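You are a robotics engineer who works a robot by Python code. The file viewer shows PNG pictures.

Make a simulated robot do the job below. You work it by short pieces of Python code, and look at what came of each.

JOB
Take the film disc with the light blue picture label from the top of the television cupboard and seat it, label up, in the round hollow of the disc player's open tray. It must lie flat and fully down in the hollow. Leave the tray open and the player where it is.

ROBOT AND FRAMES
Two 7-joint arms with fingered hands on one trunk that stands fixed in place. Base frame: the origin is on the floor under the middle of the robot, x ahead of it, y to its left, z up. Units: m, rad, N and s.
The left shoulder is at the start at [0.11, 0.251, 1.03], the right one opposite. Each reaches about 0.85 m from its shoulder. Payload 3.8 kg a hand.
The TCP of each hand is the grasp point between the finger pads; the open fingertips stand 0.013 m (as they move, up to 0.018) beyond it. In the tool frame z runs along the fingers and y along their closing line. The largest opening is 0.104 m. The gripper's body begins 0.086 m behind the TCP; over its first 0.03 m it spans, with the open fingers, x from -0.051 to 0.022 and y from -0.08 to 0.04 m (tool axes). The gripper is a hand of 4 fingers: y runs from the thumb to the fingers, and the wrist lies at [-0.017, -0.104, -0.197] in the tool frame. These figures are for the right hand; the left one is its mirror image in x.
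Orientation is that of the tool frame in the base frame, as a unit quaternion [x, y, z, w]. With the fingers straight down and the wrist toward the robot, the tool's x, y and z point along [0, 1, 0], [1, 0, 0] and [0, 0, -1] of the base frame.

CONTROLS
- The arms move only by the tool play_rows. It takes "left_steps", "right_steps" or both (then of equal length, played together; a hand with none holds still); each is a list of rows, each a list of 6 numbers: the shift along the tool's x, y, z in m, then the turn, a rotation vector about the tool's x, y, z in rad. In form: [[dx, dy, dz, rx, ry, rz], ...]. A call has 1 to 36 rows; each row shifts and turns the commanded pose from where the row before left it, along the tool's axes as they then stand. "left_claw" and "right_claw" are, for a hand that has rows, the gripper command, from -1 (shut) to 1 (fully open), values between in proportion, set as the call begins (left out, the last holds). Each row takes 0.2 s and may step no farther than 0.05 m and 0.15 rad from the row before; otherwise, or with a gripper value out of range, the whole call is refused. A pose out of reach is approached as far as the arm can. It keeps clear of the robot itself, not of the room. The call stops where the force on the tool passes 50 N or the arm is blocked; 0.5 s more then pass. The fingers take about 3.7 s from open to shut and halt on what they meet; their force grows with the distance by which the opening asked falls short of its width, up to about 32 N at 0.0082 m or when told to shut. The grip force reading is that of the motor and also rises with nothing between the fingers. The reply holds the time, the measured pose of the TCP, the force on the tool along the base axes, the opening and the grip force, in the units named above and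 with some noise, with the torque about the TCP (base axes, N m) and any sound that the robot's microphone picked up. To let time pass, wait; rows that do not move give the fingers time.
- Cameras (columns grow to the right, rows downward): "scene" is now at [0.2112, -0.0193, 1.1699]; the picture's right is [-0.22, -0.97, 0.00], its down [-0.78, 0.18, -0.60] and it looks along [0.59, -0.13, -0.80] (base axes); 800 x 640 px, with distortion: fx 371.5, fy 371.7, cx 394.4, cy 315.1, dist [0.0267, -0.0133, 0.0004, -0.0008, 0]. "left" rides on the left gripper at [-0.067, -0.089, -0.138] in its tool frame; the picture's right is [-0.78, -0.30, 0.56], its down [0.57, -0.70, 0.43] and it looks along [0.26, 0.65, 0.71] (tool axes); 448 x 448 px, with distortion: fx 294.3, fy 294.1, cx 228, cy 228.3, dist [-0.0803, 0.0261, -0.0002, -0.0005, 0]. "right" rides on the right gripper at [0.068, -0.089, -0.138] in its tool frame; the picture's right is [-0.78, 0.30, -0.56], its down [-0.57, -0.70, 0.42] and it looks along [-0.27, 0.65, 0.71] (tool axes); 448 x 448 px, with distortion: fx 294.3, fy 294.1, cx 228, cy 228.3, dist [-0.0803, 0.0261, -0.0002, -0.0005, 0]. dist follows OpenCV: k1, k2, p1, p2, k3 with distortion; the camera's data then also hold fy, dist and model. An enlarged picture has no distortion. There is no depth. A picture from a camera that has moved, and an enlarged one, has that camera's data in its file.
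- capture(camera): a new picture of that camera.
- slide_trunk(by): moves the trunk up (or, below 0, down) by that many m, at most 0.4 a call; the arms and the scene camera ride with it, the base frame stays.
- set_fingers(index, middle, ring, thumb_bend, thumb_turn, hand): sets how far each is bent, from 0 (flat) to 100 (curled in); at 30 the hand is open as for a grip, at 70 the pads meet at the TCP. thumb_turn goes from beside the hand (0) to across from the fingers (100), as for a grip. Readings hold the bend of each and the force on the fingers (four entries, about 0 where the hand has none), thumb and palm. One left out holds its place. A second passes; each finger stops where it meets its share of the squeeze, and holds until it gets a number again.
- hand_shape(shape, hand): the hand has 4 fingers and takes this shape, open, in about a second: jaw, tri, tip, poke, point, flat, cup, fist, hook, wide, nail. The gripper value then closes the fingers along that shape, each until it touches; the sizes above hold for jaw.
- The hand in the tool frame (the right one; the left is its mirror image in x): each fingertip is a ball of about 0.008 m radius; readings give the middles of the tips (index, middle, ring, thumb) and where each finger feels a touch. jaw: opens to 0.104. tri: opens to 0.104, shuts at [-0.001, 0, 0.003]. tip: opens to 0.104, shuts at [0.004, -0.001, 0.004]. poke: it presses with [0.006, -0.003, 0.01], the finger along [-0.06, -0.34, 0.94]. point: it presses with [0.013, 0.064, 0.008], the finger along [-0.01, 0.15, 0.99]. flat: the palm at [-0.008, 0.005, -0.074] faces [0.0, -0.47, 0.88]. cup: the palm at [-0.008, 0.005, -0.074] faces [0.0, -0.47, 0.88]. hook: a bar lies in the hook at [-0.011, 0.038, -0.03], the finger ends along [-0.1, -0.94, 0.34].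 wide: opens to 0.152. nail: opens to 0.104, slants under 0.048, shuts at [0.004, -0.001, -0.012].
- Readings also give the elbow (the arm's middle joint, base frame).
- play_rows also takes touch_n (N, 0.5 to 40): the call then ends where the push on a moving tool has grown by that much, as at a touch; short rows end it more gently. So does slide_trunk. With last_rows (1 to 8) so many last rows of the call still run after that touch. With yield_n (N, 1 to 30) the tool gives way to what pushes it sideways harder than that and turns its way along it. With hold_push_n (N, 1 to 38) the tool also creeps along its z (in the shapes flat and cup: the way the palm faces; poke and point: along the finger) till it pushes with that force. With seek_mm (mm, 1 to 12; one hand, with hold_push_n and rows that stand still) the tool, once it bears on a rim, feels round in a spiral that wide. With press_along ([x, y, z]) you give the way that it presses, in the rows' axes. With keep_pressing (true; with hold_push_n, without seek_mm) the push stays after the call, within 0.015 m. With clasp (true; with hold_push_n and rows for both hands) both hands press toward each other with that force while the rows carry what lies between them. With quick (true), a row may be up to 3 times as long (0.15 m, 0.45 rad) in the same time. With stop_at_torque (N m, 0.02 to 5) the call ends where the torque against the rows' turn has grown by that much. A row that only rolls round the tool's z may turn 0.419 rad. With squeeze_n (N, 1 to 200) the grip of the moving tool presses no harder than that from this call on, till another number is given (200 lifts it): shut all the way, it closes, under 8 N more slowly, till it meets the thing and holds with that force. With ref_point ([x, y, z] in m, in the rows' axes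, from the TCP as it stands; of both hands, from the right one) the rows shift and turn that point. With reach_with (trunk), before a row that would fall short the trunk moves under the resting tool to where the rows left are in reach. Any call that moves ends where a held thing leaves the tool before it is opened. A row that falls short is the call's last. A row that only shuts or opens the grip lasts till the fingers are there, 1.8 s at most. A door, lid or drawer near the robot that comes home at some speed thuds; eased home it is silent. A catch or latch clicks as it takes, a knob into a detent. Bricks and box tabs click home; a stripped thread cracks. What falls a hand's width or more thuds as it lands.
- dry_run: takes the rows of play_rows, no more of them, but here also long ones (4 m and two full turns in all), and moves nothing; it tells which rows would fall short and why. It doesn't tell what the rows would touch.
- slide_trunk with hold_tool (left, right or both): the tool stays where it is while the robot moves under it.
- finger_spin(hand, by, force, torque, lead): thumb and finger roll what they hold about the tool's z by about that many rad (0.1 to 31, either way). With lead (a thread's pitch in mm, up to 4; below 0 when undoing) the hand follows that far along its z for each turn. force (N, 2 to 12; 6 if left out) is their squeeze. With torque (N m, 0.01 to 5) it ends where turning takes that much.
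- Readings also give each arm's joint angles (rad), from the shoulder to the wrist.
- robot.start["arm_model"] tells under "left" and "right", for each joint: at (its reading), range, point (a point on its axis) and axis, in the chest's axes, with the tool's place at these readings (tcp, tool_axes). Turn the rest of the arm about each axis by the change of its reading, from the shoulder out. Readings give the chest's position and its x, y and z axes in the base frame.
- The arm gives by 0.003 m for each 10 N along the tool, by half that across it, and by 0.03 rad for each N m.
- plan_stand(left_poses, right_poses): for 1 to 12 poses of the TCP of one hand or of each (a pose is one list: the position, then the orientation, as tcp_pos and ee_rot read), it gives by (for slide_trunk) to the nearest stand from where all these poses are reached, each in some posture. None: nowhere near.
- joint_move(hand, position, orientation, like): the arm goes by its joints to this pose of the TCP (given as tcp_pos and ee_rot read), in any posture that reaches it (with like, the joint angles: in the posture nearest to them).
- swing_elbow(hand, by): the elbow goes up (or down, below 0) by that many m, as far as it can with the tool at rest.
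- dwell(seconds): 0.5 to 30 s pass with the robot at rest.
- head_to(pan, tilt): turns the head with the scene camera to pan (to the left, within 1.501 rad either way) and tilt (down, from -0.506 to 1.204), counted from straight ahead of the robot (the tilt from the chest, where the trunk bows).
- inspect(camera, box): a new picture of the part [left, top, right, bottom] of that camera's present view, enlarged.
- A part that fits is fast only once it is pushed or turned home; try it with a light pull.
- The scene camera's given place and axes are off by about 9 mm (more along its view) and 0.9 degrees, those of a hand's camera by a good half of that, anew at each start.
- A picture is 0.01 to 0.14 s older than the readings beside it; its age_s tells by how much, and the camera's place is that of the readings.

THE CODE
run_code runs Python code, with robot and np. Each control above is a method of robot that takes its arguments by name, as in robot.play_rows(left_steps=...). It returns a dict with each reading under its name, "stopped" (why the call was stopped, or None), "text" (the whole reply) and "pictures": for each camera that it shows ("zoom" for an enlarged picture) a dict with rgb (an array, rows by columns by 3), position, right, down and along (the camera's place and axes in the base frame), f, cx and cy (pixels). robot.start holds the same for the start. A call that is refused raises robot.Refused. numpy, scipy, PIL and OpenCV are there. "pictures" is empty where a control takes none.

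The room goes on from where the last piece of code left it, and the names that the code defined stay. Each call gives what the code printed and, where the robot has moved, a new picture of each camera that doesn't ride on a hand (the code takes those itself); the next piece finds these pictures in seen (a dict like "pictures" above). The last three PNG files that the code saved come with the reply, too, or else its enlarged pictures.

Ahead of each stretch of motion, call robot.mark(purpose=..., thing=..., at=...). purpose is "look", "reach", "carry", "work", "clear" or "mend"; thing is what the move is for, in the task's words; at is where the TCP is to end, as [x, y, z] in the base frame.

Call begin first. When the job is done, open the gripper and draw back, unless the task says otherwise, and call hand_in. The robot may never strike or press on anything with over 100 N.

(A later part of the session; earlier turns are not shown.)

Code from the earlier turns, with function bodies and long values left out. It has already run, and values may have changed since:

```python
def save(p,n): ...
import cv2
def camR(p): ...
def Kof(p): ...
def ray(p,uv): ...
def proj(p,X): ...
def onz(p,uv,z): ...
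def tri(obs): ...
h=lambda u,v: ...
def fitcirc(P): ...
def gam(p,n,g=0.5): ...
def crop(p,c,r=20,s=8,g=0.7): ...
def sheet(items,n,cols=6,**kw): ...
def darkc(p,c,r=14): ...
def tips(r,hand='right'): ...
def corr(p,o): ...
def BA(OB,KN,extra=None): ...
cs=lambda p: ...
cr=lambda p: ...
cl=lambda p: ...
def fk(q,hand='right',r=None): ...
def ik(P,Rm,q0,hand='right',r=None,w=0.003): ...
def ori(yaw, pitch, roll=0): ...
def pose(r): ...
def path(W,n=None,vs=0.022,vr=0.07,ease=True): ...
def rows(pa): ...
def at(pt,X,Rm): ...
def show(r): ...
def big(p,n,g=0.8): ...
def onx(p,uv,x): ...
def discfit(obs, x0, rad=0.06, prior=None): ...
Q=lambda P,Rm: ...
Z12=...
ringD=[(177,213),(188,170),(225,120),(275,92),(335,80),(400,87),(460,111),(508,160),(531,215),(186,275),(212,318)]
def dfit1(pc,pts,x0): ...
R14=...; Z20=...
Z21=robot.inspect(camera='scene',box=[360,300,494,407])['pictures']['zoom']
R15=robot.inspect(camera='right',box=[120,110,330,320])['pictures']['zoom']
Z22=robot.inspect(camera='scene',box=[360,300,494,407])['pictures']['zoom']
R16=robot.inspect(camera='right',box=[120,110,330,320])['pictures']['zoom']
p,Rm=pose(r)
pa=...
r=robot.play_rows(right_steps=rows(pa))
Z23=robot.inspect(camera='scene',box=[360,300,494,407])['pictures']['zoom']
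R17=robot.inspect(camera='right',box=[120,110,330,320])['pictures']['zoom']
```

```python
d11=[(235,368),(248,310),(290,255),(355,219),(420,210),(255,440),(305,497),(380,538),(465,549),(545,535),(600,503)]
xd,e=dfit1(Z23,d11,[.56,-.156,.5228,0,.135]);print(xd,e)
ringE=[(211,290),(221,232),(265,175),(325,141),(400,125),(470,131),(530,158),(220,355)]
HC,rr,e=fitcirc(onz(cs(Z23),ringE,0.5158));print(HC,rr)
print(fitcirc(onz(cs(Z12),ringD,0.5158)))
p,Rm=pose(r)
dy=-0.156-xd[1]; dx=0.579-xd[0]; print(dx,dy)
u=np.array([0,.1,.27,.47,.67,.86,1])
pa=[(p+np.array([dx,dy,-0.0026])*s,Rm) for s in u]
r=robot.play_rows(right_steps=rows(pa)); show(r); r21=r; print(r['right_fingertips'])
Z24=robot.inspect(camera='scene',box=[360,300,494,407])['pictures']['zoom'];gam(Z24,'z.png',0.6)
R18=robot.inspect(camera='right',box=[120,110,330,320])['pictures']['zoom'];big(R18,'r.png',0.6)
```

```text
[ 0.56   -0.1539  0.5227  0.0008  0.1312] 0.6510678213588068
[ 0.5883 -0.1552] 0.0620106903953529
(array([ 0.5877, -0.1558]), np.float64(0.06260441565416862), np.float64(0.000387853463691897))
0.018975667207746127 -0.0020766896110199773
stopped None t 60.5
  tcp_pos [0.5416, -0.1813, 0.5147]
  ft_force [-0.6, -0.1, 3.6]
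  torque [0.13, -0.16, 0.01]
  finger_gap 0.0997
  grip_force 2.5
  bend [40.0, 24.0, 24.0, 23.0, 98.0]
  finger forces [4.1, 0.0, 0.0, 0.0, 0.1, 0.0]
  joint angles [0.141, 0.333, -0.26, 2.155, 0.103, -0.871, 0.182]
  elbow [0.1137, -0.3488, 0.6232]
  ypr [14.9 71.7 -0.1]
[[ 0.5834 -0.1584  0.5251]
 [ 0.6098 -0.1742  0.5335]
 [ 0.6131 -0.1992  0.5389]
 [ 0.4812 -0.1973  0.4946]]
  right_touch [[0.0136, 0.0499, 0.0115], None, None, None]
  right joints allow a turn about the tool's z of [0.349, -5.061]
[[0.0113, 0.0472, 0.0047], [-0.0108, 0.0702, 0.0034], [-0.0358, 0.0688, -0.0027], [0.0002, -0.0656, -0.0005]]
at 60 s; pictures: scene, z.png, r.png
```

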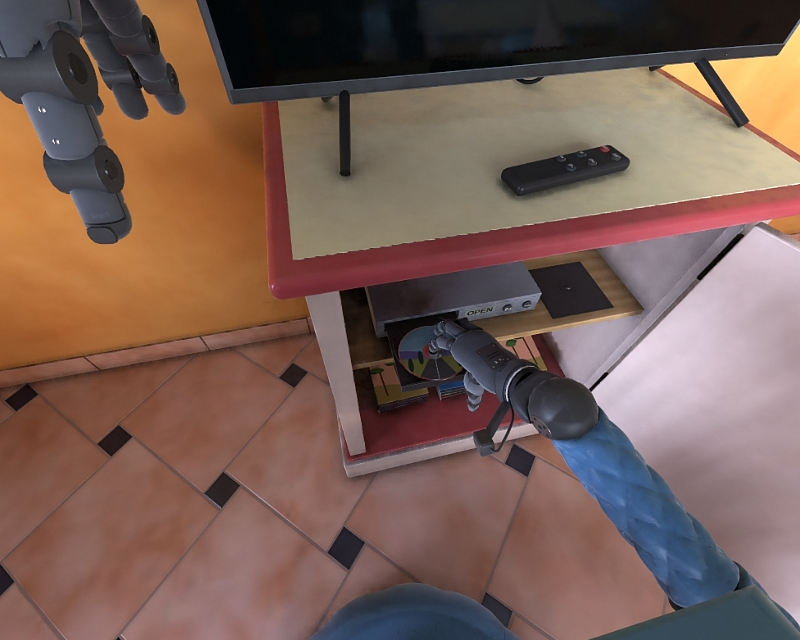

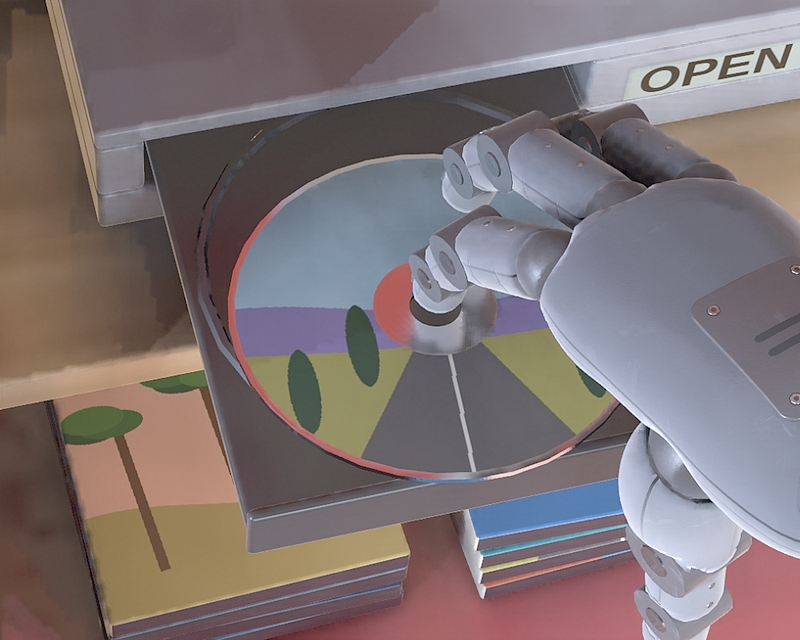

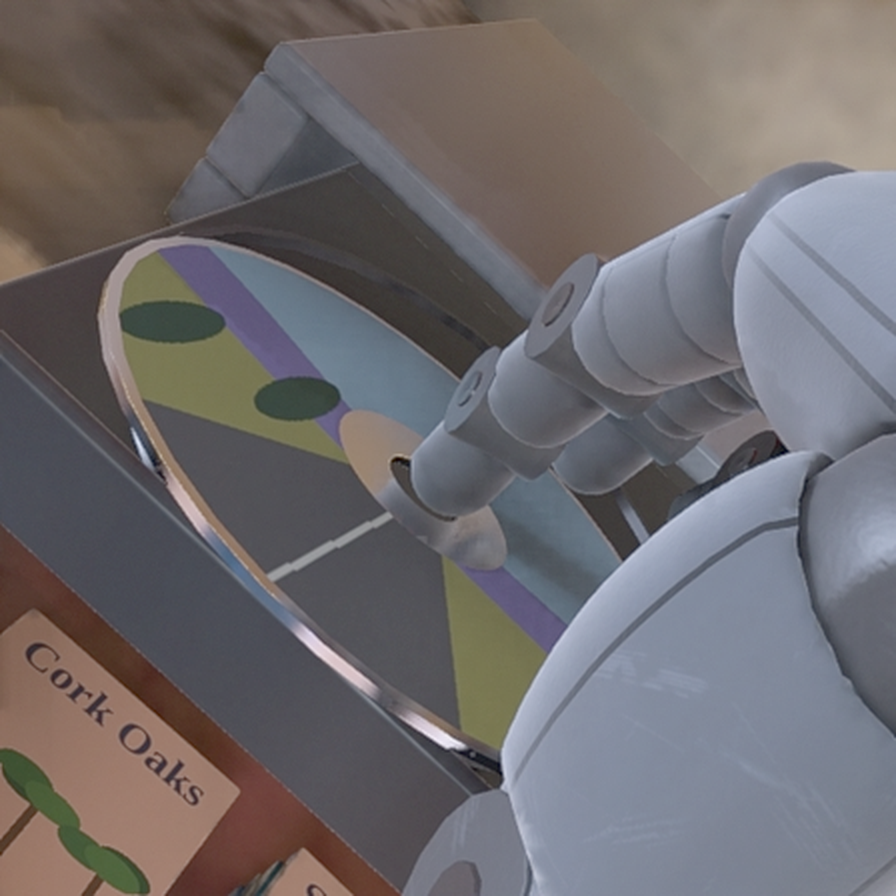

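```python
print('lip',onz(cs(Z24),(248,521),0.5272), onz(cs(Z23),(259,561),0.5272))
d12=[(228,308),(240,252),(281,199),(345,163),(410,153),(247,378),(296,432),(368,470),(450,480),(530,468),(590,435)]
xd,e=dfit1(Z24,d12,[.58,-.157,.5222,0,.12]);print(xd,e)
p,Rm=pose(r)
pa=[(p+np.array(d),Rm) for d in [(0,0,0),(0,0,.003),(.001,0,.006),(.005,0,.007),(.009,0,.0068),(.0105,0,.006)]]
robot.mark(purpose='mend',thing="disc player's open tray",at=list(map(float,p+[-0.002,0,0.003])))
r=robot.play_rows(right_steps=rows(pa)); show(r)
p,Rm=pose(r); dn=Rm.T@np.array([0,0,-1.])
r=robot.play_rows(right_steps=[[*map(float,dn*s),0,0,0] for s in [0.001]+[0.0006]*5],touch_n=3.5); show(r); r22=r
Z25=robot.inspect(camera='scene',box=[360,300,494,407])['pictures']['zoom'];gam(Z25,'z.png',0.6)
R19=robot.inspect(camera='right',box=[120,110,330,320])['pictures']['zoom'];big(R19,'r.png',0.6)
```

```text
lip [ 0.5237 -0.0874  0.5272] [ 0.5118 -0.0875  0.5272]
[ 0.5805 -0.1567  0.5222 -0.0006  0.1173] 0.44838078258825587
stopped None t 61.8
  tcp_pos [0.5502, -0.1807, 0.517]
  ft_force [0.0, -0.2, 0.4]
  torque [0.01, -0.03, -0.01]
  finger_gap 0.0975
  grip_force 0.1
  bend [41.0, 24.0, 24.0, 24.0, 98.0]
  finger forces [0.0, 0.0, 0.1, 0.1, 0.0, 0.1]
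  joint angles [0.18, 0.33, -0.265, 2.142, 0.115, -0.901, 0.18]
  elbow [0.1295, -0.3475, 0.6204]
  ypr [14.6 72.  -0.5]
[[ 0.5897 -0.1582  0.5265]
 [ 0.6185 -0.1735  0.5354]
 [ 0.6219 -0.1985  0.5409]
 [ 0.4897 -0.1968  0.4973]]
  right joints allow a turn about the tool's z of [0.524, -5.061]
stopped None t 63.4
  tcp_pos [0.5503, -0.181, 0.5154]
  ft_force [0.5, 1.2, 2.5]
  torque [0.04, -0.06, 0.04]
  finger_gap 0.0981
  grip_force 0.7
  bend [40.0, 24.0, 24.0, 24.0, 98.0]
  finger forces [2.0, 0.0, 0.1, 0.1, 0.0, 0.0]
  joint angles [0.176, 0.33, -0.264, 2.133, 0.115, -0.885, 0.178]
  elbow [0.1217, -0.3482, 0.6205]
  ypr [15.3 71.9  0.2]
[[ 0.5908 -0.1589  0.5259]
 [ 0.6186 -0.1738  0.5339]
 [ 0.622  -0.1988  0.5393]
 [ 0.4899 -0.197   0.4955]]
  right_touch [[0.012, 0.0433, 0.0098], None, None, None]
  right joints allow a turn about the tool's z of [0.349, -5.061]
at 63 s; pictures: scene, z.png, r.png
```

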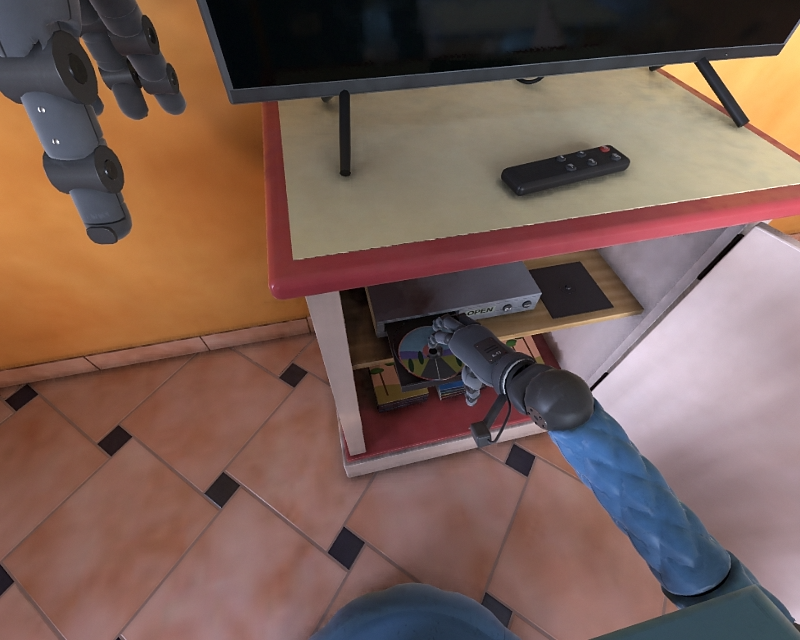

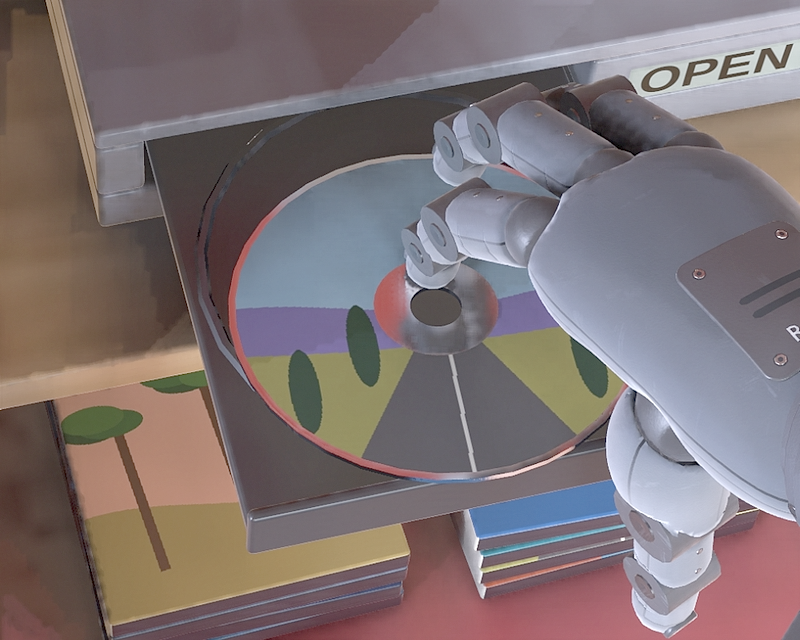

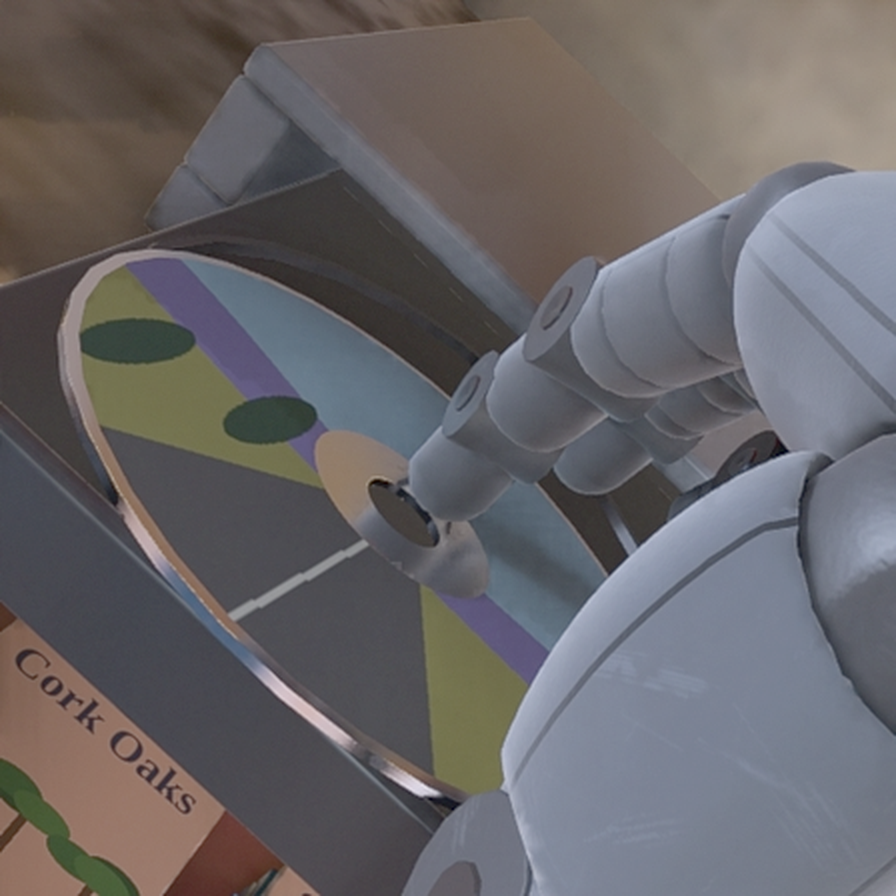

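```python
p,Rm=pose(r); dn=Rm.T@np.array([0,0,-1.])
u=np.array([0,.12,.35,.62,.86,1])
pa=[(p+np.array([-0.0125,0.0003,0])*s,Rm) for s in u]
r=robot.play_rows(right_steps=[[0.]*6]*3+rows(pa),hold_push_n=4.5,press_along=list(map(float,dn))); show(r); r23=r; print(r['right_fingertips'])
Z26=robot.inspect(camera='scene',box=[360,300,494,407])['pictures']['zoom'];gam(Z26,'z.png',0.6)
R20=robot.inspect(camera='right',box=[120,110,330,320])['pictures']['zoom'];big(R20,'r.png',0.6)
```

```text
stopped None t 65.5
  tcp_pos [0.5396, -0.1815, 0.513]
  ft_force [1.3, -1.7, 4.0]
  torque [0.09, -0.16, -0.02]
  finger_gap 0.1008
  grip_force 1.7
  bend [38.0, 24.0, 24.0, 23.0, 98.0]
  finger forces [3.9, 0.0, 0.0, 0.0, 0.0, 0.0]
  joint angles [0.133, 0.33, -0.258, 2.159, 0.096, -0.866, 0.183]
  elbow [0.1091, -0.3481, 0.6197]
  ypr [14.6 71.5 -0.4]
[[ 0.583  -0.1588  0.5252]
 [ 0.6077 -0.1744  0.5321]
 [ 0.611  -0.1994  0.5375]
 [ 0.4793 -0.1975  0.4926]]
  right_touch [[0.011, 0.0457, 0.0087], None, None, None]
  right joints allow a turn about the tool's z of [0.349, -5.061]
[[0.0107, 0.0492, 0.0036], [-0.0108, 0.0702, 0.0034], [-0.0358, 0.0688, -0.0027], [0.0002, -0.0656, -0.0005]]
at 66 s; pictures: scene, z.png, r.png
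```

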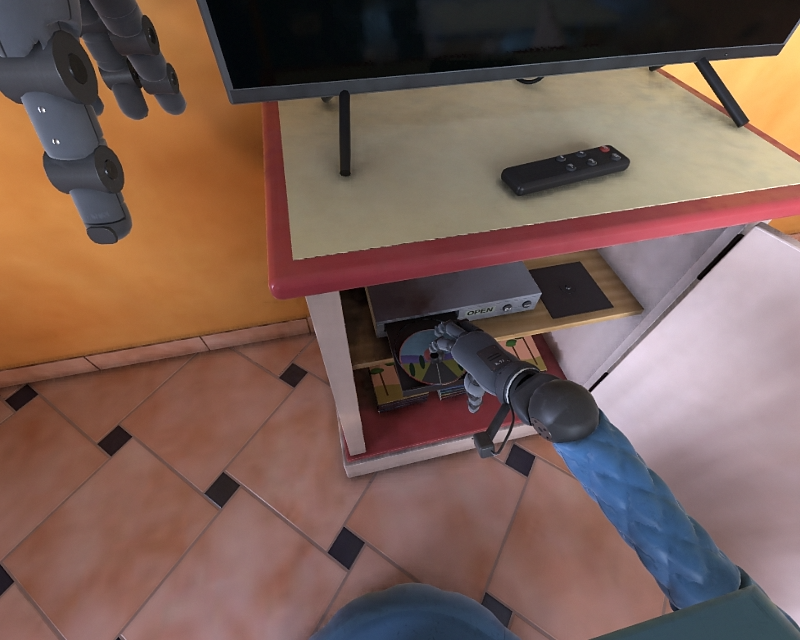

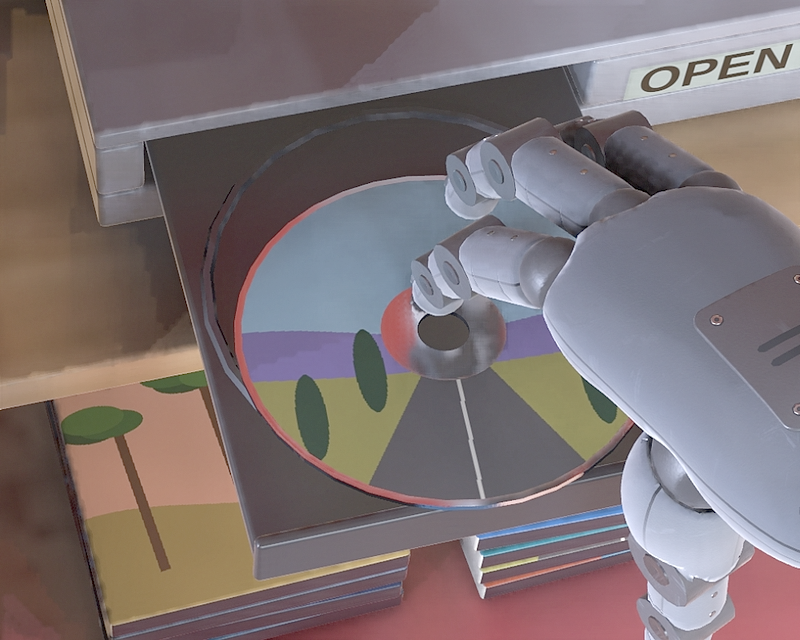

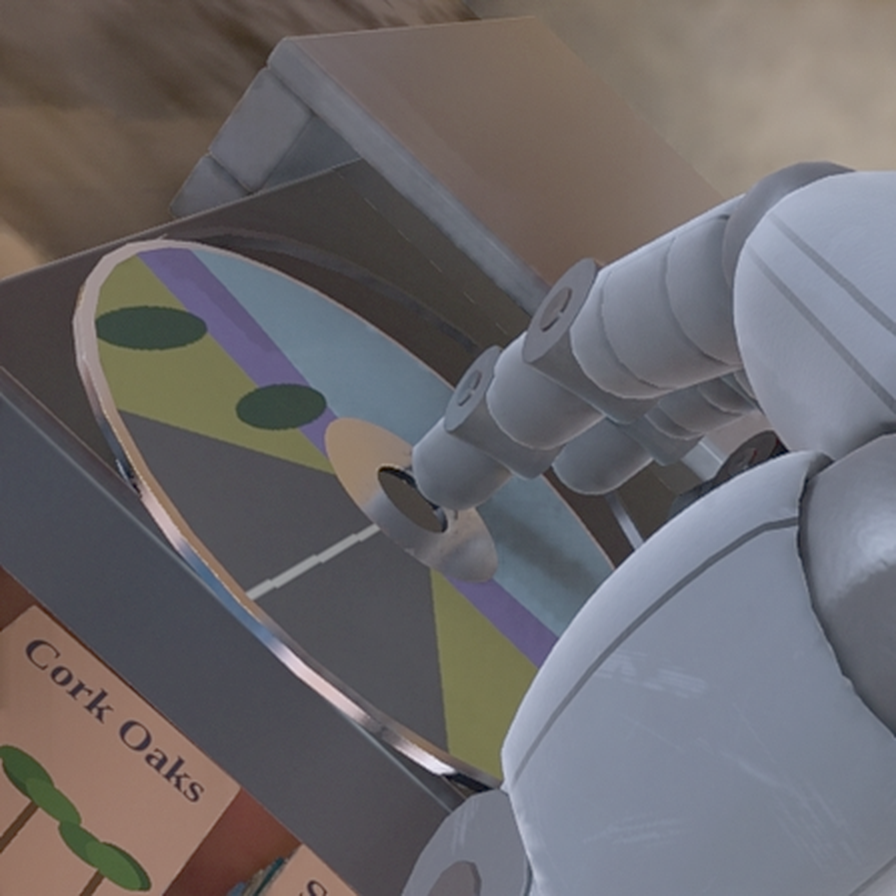

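```python
def look():
    a=robot.inspect(camera='scene',box=[360,300,494,407])['pictures']['zoom'];gam(a,'z.png',0.6)
    b=robot.inspect(camera='right',box=[120,110,330,320])['pictures']['zoom'];big(b,'r.png',0.6)
    return a,b
def rel(ds,**kw):
    global r
    p,Rm=pose(r); r=robot.play_rows(right_steps=rows([(p+np.array(d),Rm) for d in [(0,0,0)]+list(ds)]),**kw); return r
p,Rm=pose(r); dn=Rm.T@np.array([0,0,-1.])
rel([(-.0022,0,0),(-.0045,0,0)],hold_push_n=4.5,press_along=list(map(float,dn))); show(r)
p,Rm=pose(r)
robot.mark(purpose='reach',thing='film disc with the light blue picture label',at=list(map(float,p+[-0.007,0,0.001])))
rel([(0.0003,0,.003),(0,0,.006),(-.003,0.0005,.0068),(-.006,0.001,.0062)]); show(r); print(r['right_fingertips']); r24=r
Z27,R21=look()
```

```text
stopped None t 66.3
  tcp_pos [0.5348, -0.1817, 0.5131]
  ft_force [1.3, -0.6, 4.0]
  torque [0.13, -0.18, -0.06]
  finger_gap 0.101
  grip_force 1.7
  bend [38.0, 24.0, 24.0, 23.0, 98.0]
  finger forces [4.3, 0.0, 0.0, 0.0, 0.1, 0.0]
  joint angles [0.117, 0.332, -0.257, 2.169, 0.093, -0.862, 0.185]
  elbow [0.1067, -0.3469, 0.6242]
  ypr [14.6 71.5 -0.4]
[[ 0.5782 -0.159   0.5253]
 [ 0.6029 -0.1746  0.5322]
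 [ 0.6062 -0.1996  0.5376]
 [ 0.4745 -0.1977  0.4927]]
  right_touch [[0.0114, 0.0456, 0.0091], None, None, None]
  right joints allow a turn about the tool's z of [0.349, -5.061]
stopped None t 67.5
  tcp_pos [0.5272, -0.1792, 0.5171]
  ft_force [-0.4, 0.6, 1.5]
  torque [0.02, -0.09, -0.01]
  finger_gap 0.0978
  grip_force 0.5
  bend [40.0, 24.0, 24.0, 23.0, 98.0]
  finger forces [1.4, 0.0, 0.0, 0.0, 0.0, 0.1]
  joint angles [0.105, 0.332, -0.258, 2.199, 0.087, -0.887, 0.187]
  elbow [0.1028, -0.3483, 0.623]
  ypr [14.8 71.9 -0.3]
[[ 0.5681 -0.1571  0.5261]
 [ 0.5955 -0.1719  0.5356]
 [ 0.5989 -0.1969  0.541 ]
 [ 0.4668 -0.1954  0.4972]]
  right_touch [[0.0108, 0.0454, 0.0114], None, None, None]
  right joints allow a turn about the tool's z of [0.349, -5.061]
[[0.0107, 0.0458, 0.0054], [-0.0108, 0.0702, 0.0034], [-0.0358, 0.0688, -0.0027], [0.0002, -0.0656, -0.0005]]
at 68 s; pictures: scene, z.png, r.png
```

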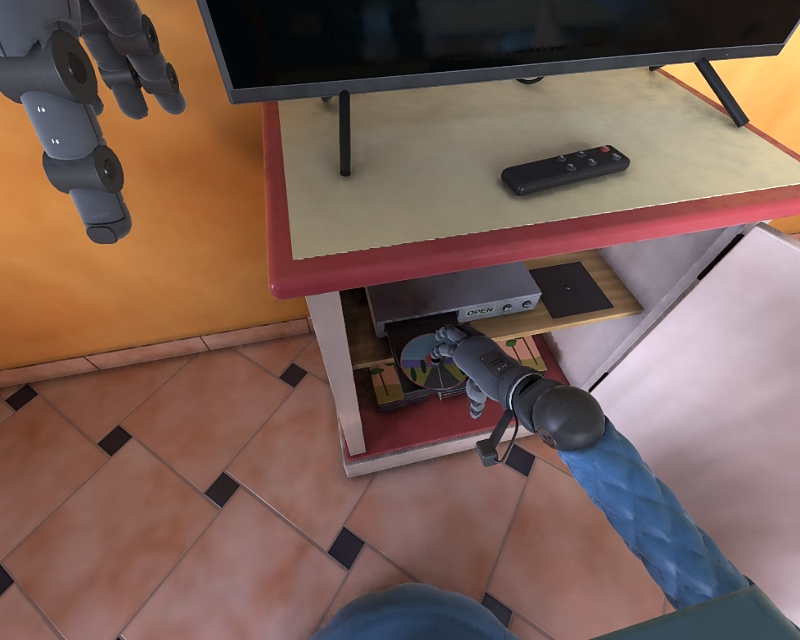

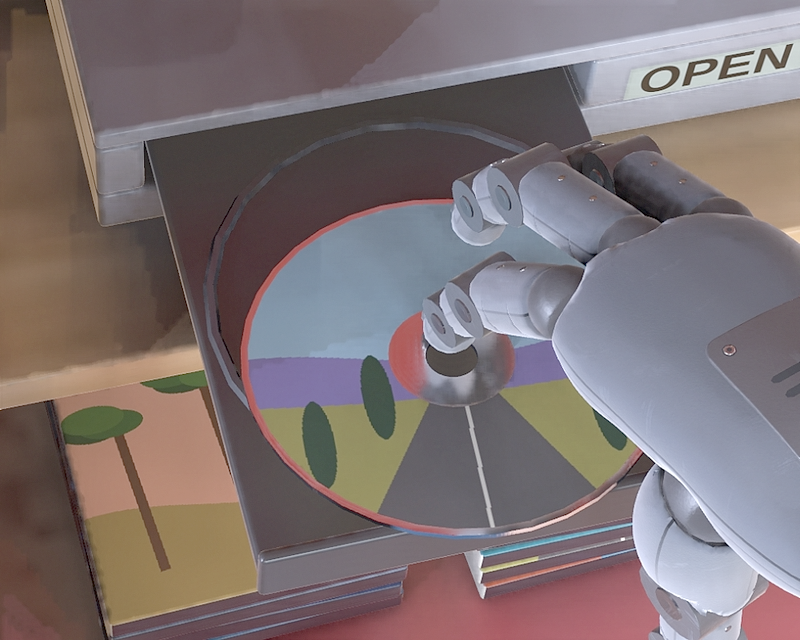

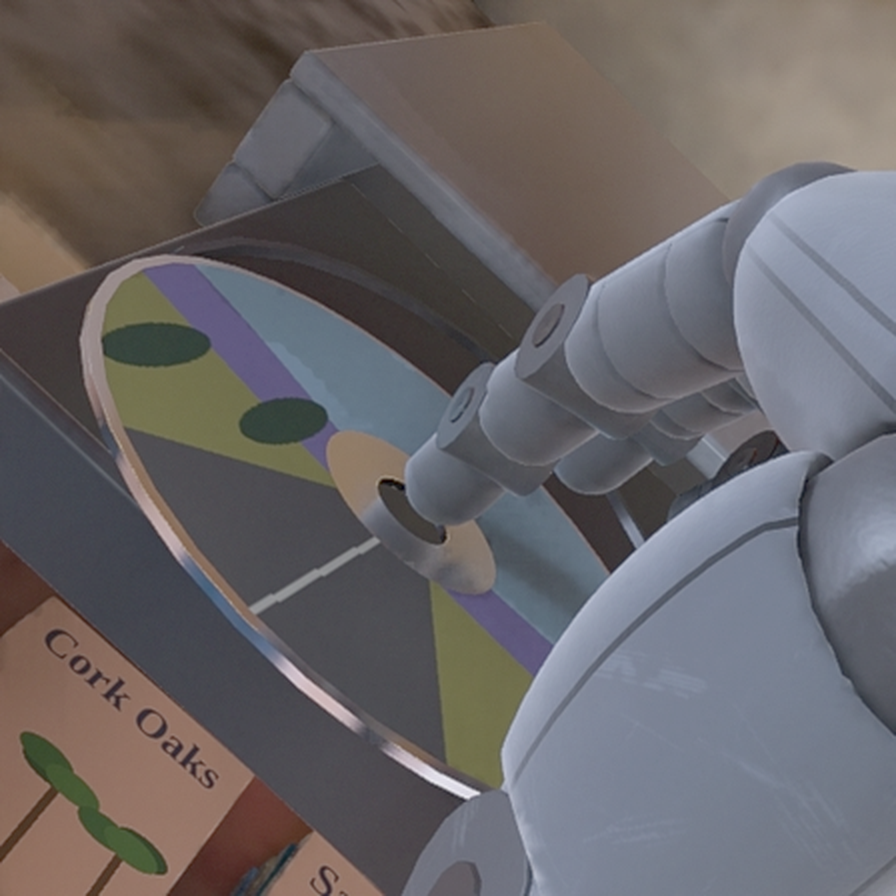

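```python
print('lip',onz(cs(Z27),(259,562),0.5272),'hole',onz(cs(Z27),(451,357),0.5225))
p,Rm=pose(r)
robot.mark(purpose='work',thing='film disc with the light blue picture label',at=list(map(float,p+[0.024,0.0,-0.005])))
rel([np.array([0.015,0.0003,-0.0003])*s for s in (.08,.2,.34,.48,.62,.76,.89,1)],touch_n=2.0); show(r); print(r['right_fingertips']); r25=r
Z28,R22=look()
```

```text
lip [ 0.5116 -0.0874  0.5272] hole [ 0.5629 -0.1561  0.5225]
stopped stopped in row 4 (right hand): the force on the tool changed by as much as was asked; the commanded pose now lies on the row's line, as far along as the tool got t 68.9
  tcp_pos [0.5313, -0.1796, 0.5174]
  ft_force [-0.1, 0.6, 0.9]
  torque [0.05, -0.06, -0.02]
  finger_gap 0.0962
  grip_force 0.4
  bend [40.0, 24.0, 24.0, 24.0, 98.0]
  finger forces [1.5, 0.1, 0.0, 0.0, 0.0, 0.0]
  joint angles [0.115, 0.332, -0.258, 2.19, 0.091, -0.883, 0.185]
  elbow [0.1049, -0.3474, 0.6209]
  ypr [15.1 71.6  0.1]
[[ 0.5708 -0.1576  0.5256]
 [ 0.5995 -0.1725  0.5363]
 [ 0.6028 -0.1975  0.5416]
 [ 0.471  -0.1955  0.4972]]
  right_touch [[0.0101, 0.0443, 0.0121], None, None, None]
  right joints allow a turn about the tool's z of [0.349, -5.061]
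  stopped in row 4 (right hand) the force on the tool changed by as much as was asked; the commanded pose now lies on the row's line, as far along as the tool got
[[0.011, 0.0442, 0.0061], [-0.0108, 0.0702, 0.0034], [-0.0358, 0.0688, -0.0027], [0.0002, -0.0656, -0.0005]]
at 69 s; pictures: scene, z.png, r.png
```

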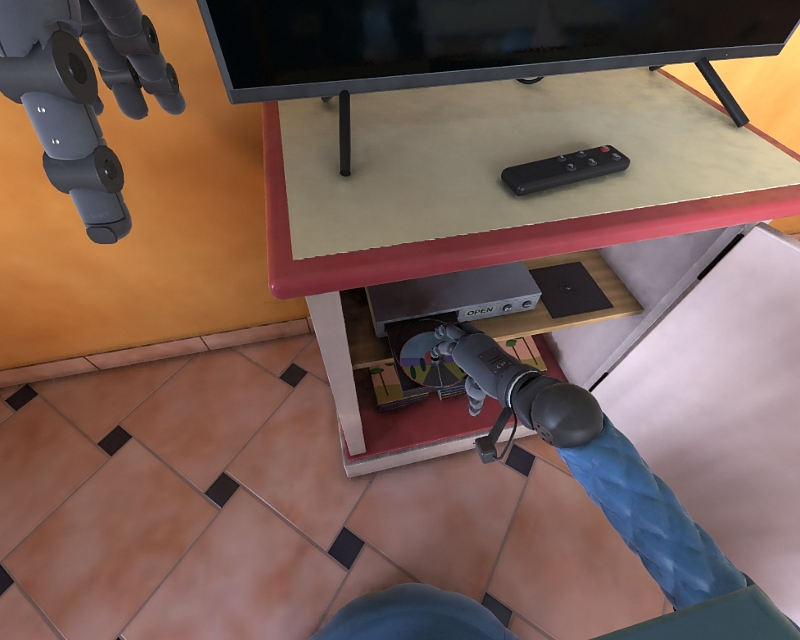

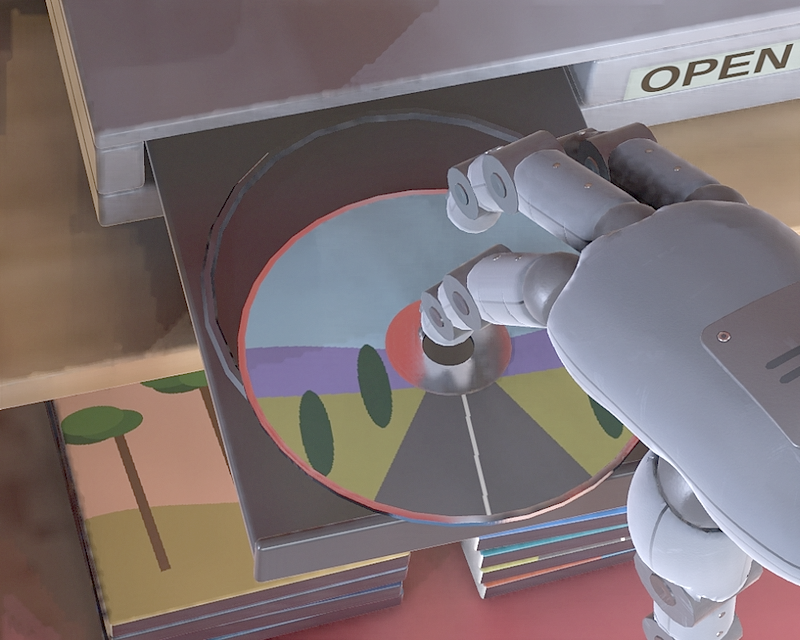

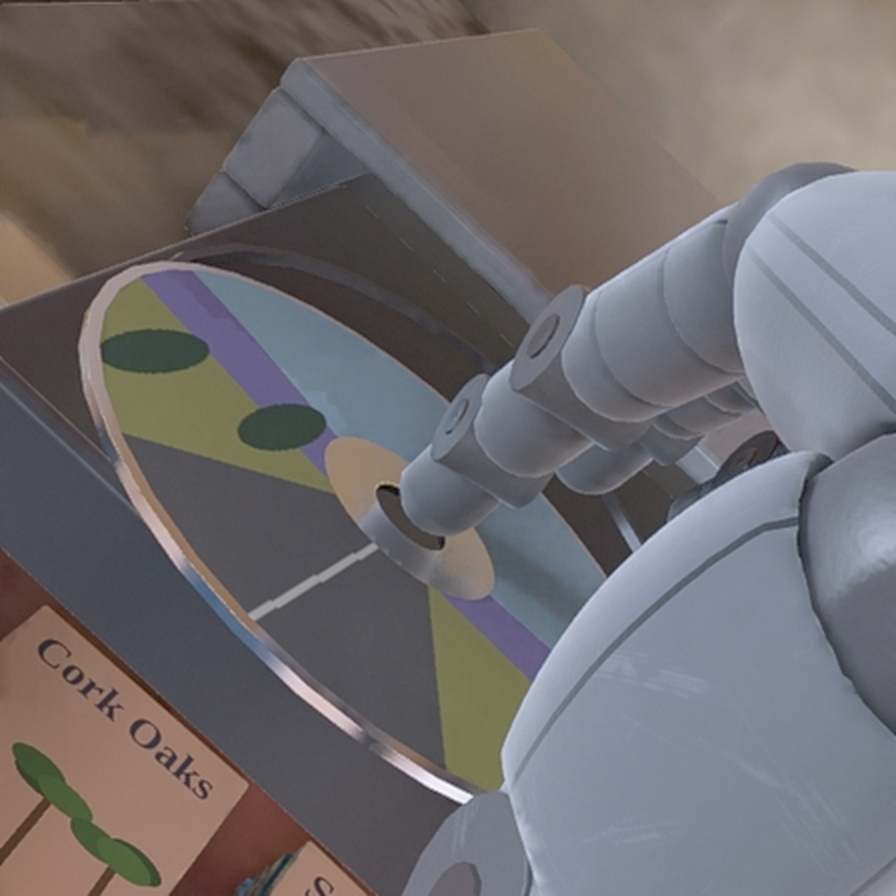

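```python
p,Rm=pose(r)
robot.mark(purpose='mend',thing='film disc with the light blue picture label',at=list(map(float,p+[-0.004,0.0,-0.0035])))
rel([(-0.0005,0,.0013),(-.002,0.0003,.0015),(-.0038,0.0006,.0006)]); show(r); print(r['right_fingertips']); r26=r
Z29,R23=look()
Z29b=robot.inspect(camera='right',box=[185,180,260,255])['pictures']['zoom'];big(Z29b,'rz.png',0.6)
print(proj(cs(Z29),tips(r)[0]),proj(cr(Z29b),tips(r)[0])*2)
```

```text
stopped None t 70.0
  tcp_pos [0.5286, -0.1796, 0.5175]
  ft_force [0.4, 0.3, 0.6]
  torque [0.04, -0.03, -0.03]
  finger_gap 0.0961
  grip_force 1.2
  bend [41.0, 24.0, 24.0, 24.0, 98.0]
  finger forces [1.2, 0.0, 0.1, 0.0, 0.0, 0.0]
  joint angles [0.112, 0.332, -0.26, 2.199, 0.087, -0.901, 0.185]
  elbow [0.1055, -0.3465, 0.6211]
  ypr [14.4 72.3 -0.7]
[[ 0.5682 -0.1576  0.5251]
 [ 0.597  -0.1724  0.5356]
 [ 0.6004 -0.1973  0.5411]
 [ 0.4681 -0.1957  0.498 ]]
  right_touch [[0.0155, 0.0482, 0.0119], None, None, None]
  right joints allow a turn about the tool's z of [0.349, -5.061]
[[0.011, 0.0442, 0.0061], [-0.0108, 0.0702, 0.0034], [-0.0358, 0.0688, -0.0027], [0.0002, -0.0656, -0.0005]]
[[451.7082 335.7128]] [[451.2581 555.918 ]]
at 70 s; pictures: scene, z.png, r.png, rz.png
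```

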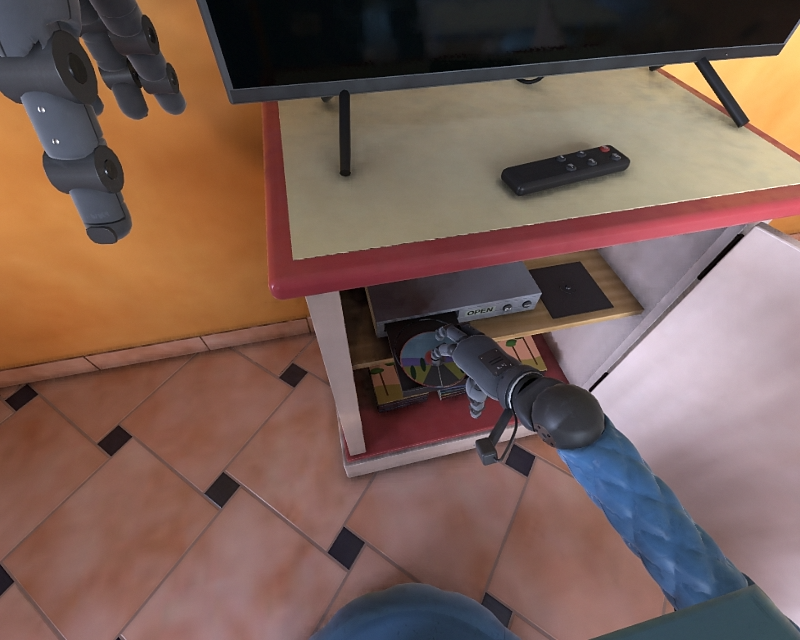

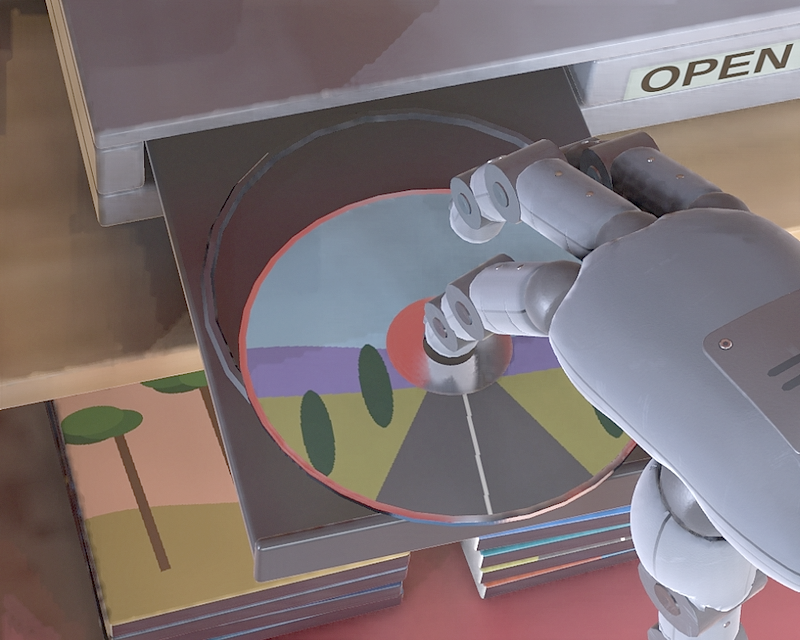

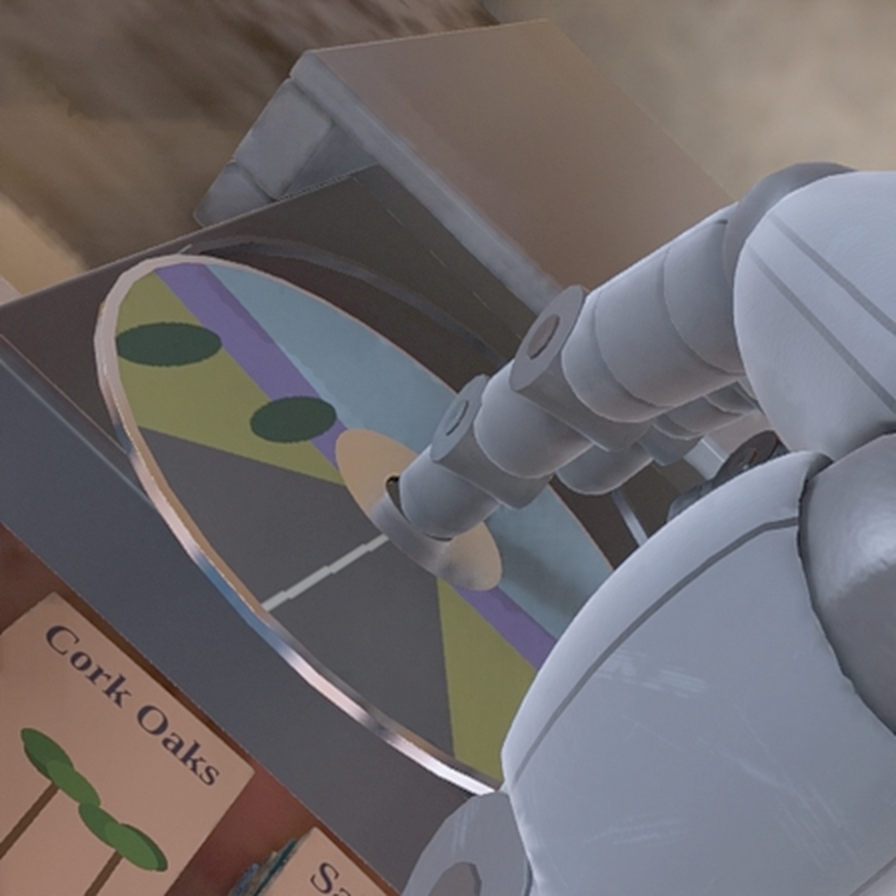

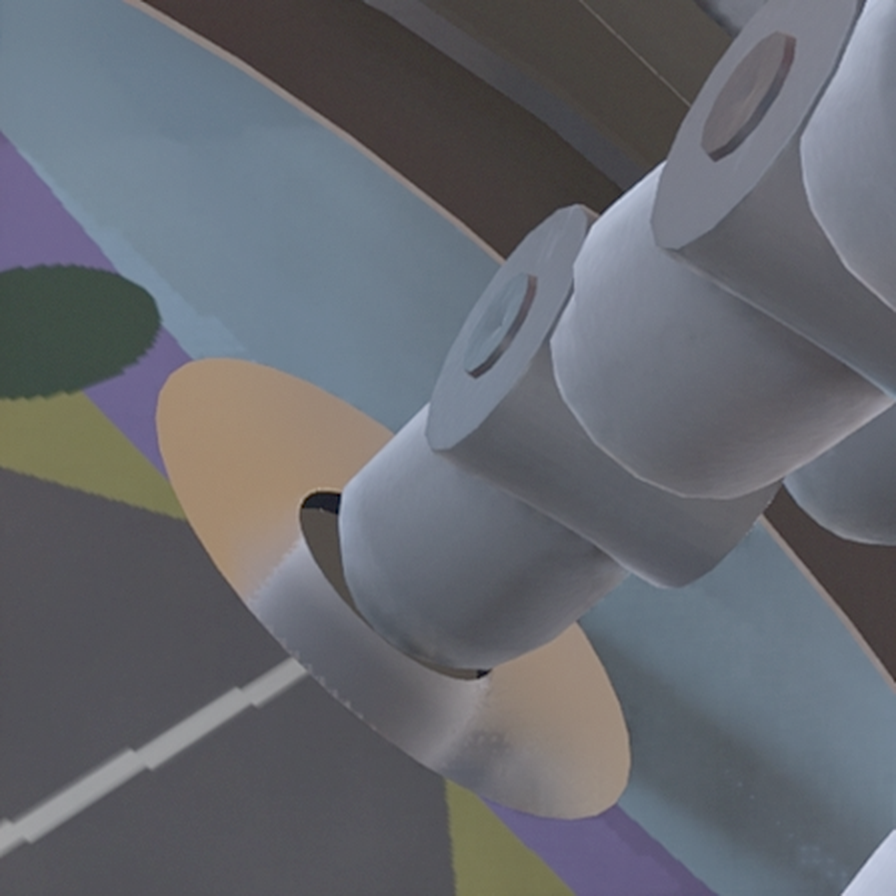

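```python
def lipx(Z):
    g=lambda a:cv2.cvtColor(a['rgb'],cv2.COLOR_RGB2GRAY).astype(np.float32)
    T=g(Z23)[548:575,257:320]; I=g(Z)[470:600,225:340]
    m=cv2.matchTemplate(I,T,cv2.TM_CCOEFF_NORMED);_,s,_,l=cv2.minMaxLoc(m)
    return round(float(onz(cs(Z),(225+l[0]+2,470+l[1]+13),0.5272)[0]),4),round(s,2)
print([lipx(z) for z in (Z23,Z24,Z26,Z27,Z28,Z29)])
p,Rm=pose(r); dn=list(map(float,Rm.T@np.array([0,0,-1.])))
robot.mark(purpose='work',thing='film disc with the light blue picture label',at=list(map(float,p+[0.026,0.0,-0.005])))
rel([np.array([0.0075,0,0.0003])*s for s in np.arange(1,11)/10],hold_push_n=1,press_along=dn); show(r); print(r['right_fingertips']); r27=r
Z30,R24=look(); print(lipx(Z30))
```

```text
[(0.5118, 1.0), (0.5234, 0.94), (0.5154, 0.96), (0.5112, 0.95), (0.5149, 0.97), (0.5148, 0.97)]
stopped None t 72.2
  tcp_pos [0.5365, -0.1795, 0.518]
  ft_force [-0.2, 0.7, 1.2]
  torque [0.04, -0.03, 0.03]
  finger_gap 0.0957
  grip_force 0.8
  bend [41.0, 24.0, 24.0, 24.0, 98.0]
  finger forces [1.4, 0.0, 0.0, 0.0, 0.0, 0.1]
  joint angles [0.134, 0.33, -0.262, 2.182, 0.096, -0.904, 0.183]
  elbow [0.1113, -0.3481, 0.6218]
  ypr [14.4 72.3 -0.7]
[[ 0.5745 -0.1572  0.5246]
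 [ 0.6049 -0.1723  0.5361]
 [ 0.6083 -0.1972  0.5416]
 [ 0.476  -0.1956  0.4985]]
  right_touch [[0.0126, 0.0466, 0.0135], None, None, None]
  right joints allow a turn about the tool's z of [0.349, -5.061]
[[0.0117, 0.0425, 0.0066], [-0.0108, 0.0702, 0.0034], [-0.0358, 0.0688, -0.0027], [0.0002, -0.0656, -0.0005]]
(0.5149, 0.98)
at 72 s; pictures: scene, z.png, r.png
```

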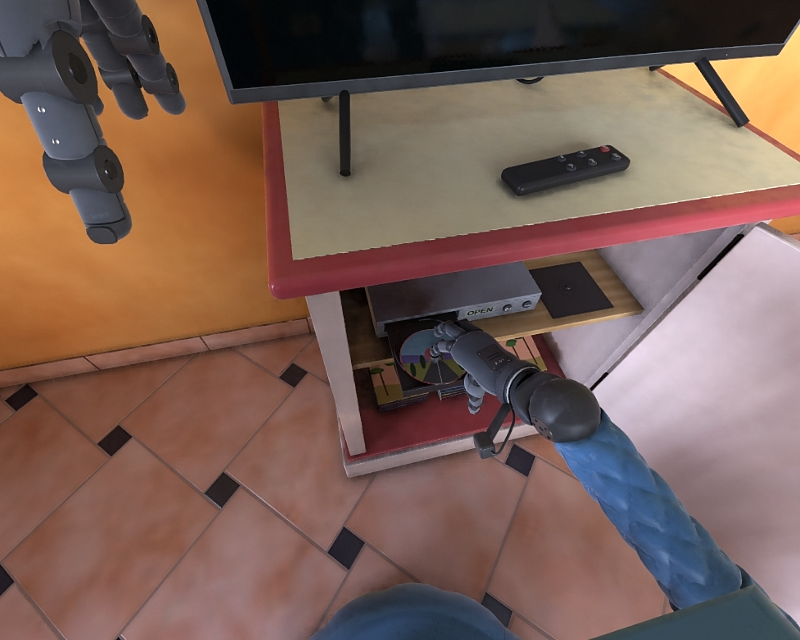

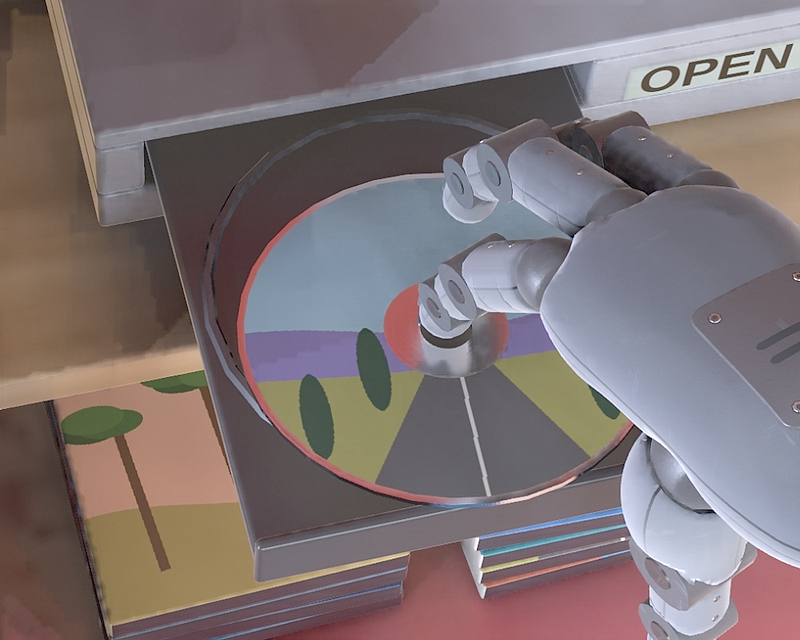

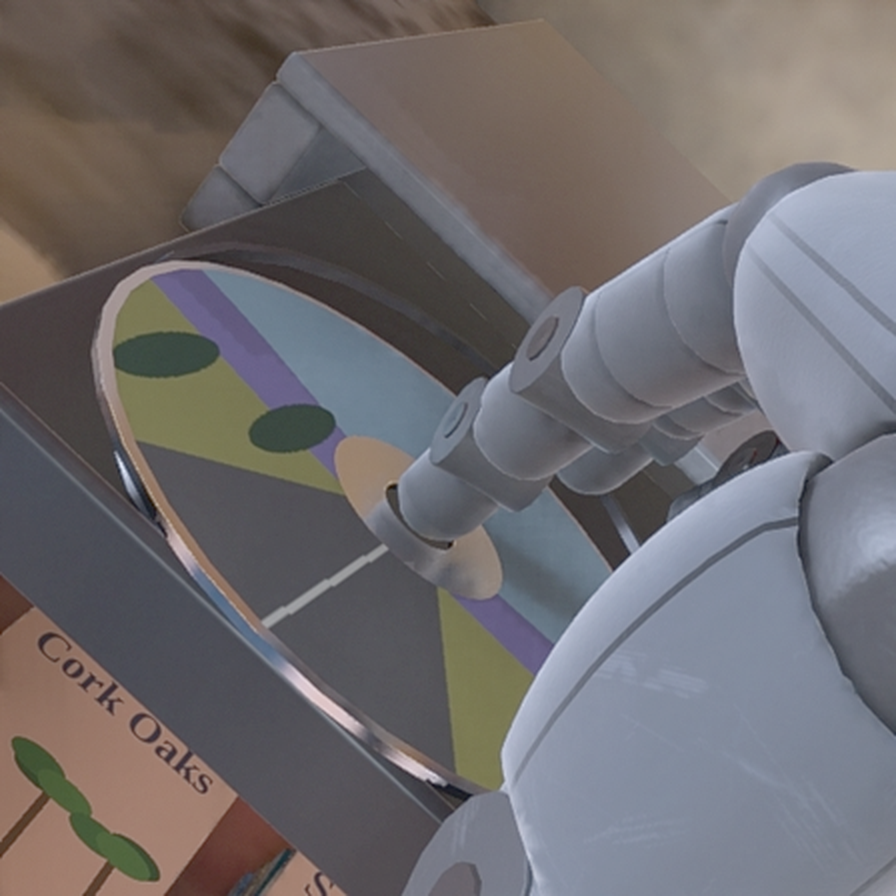

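```python
hc=onz(cs(Z30),(446,329),0.5221); print(hc)
rel([np.array([0.0085,-0.156-hc[1],0.0])*s for s in np.arange(1,11)/10],hold_push_n=1,press_along=dn); show(r); print(r['right_fingertips']); r28=r
Z31,R25=look(); print(lipx(Z31))
```

```text
[ 0.5724 -0.1574  0.5221]
stopped None t 74.6
  tcp_pos [0.544, -0.1785, 0.517]
  ft_force [-0.3, 0.1, -0.5]
  torque [0.0, 0.02, 0.03]
  finger_gap 0.0952
  grip_force 0.0
  bend [41.0, 24.0, 24.0, 24.0, 98.0]
  finger forces [0.0, 0.1, 0.1, 0.0, 0.1, 0.1]
  joint angles [0.162, 0.325, -0.267, 2.157, 0.101, -0.908, 0.18]
  elbow [0.119, -0.3465, 0.6181]
  ypr [14.5 72.5 -0.6]
[[ 0.582  -0.1561  0.5235]
 [ 0.6124 -0.1712  0.5349]
 [ 0.6159 -0.1961  0.5404]
 [ 0.4834 -0.1947  0.4977]]
  right joints allow a turn about the tool's z of [0.349, -5.061]
[[0.0117, 0.0425, 0.0066], [-0.0108, 0.0702, 0.0034], [-0.0358, 0.0688, -0.0027], [0.0002, -0.0656, -0.0005]]
(0.5149, 0.97)
at 75 s; pictures: scene, z.png, r.png
```

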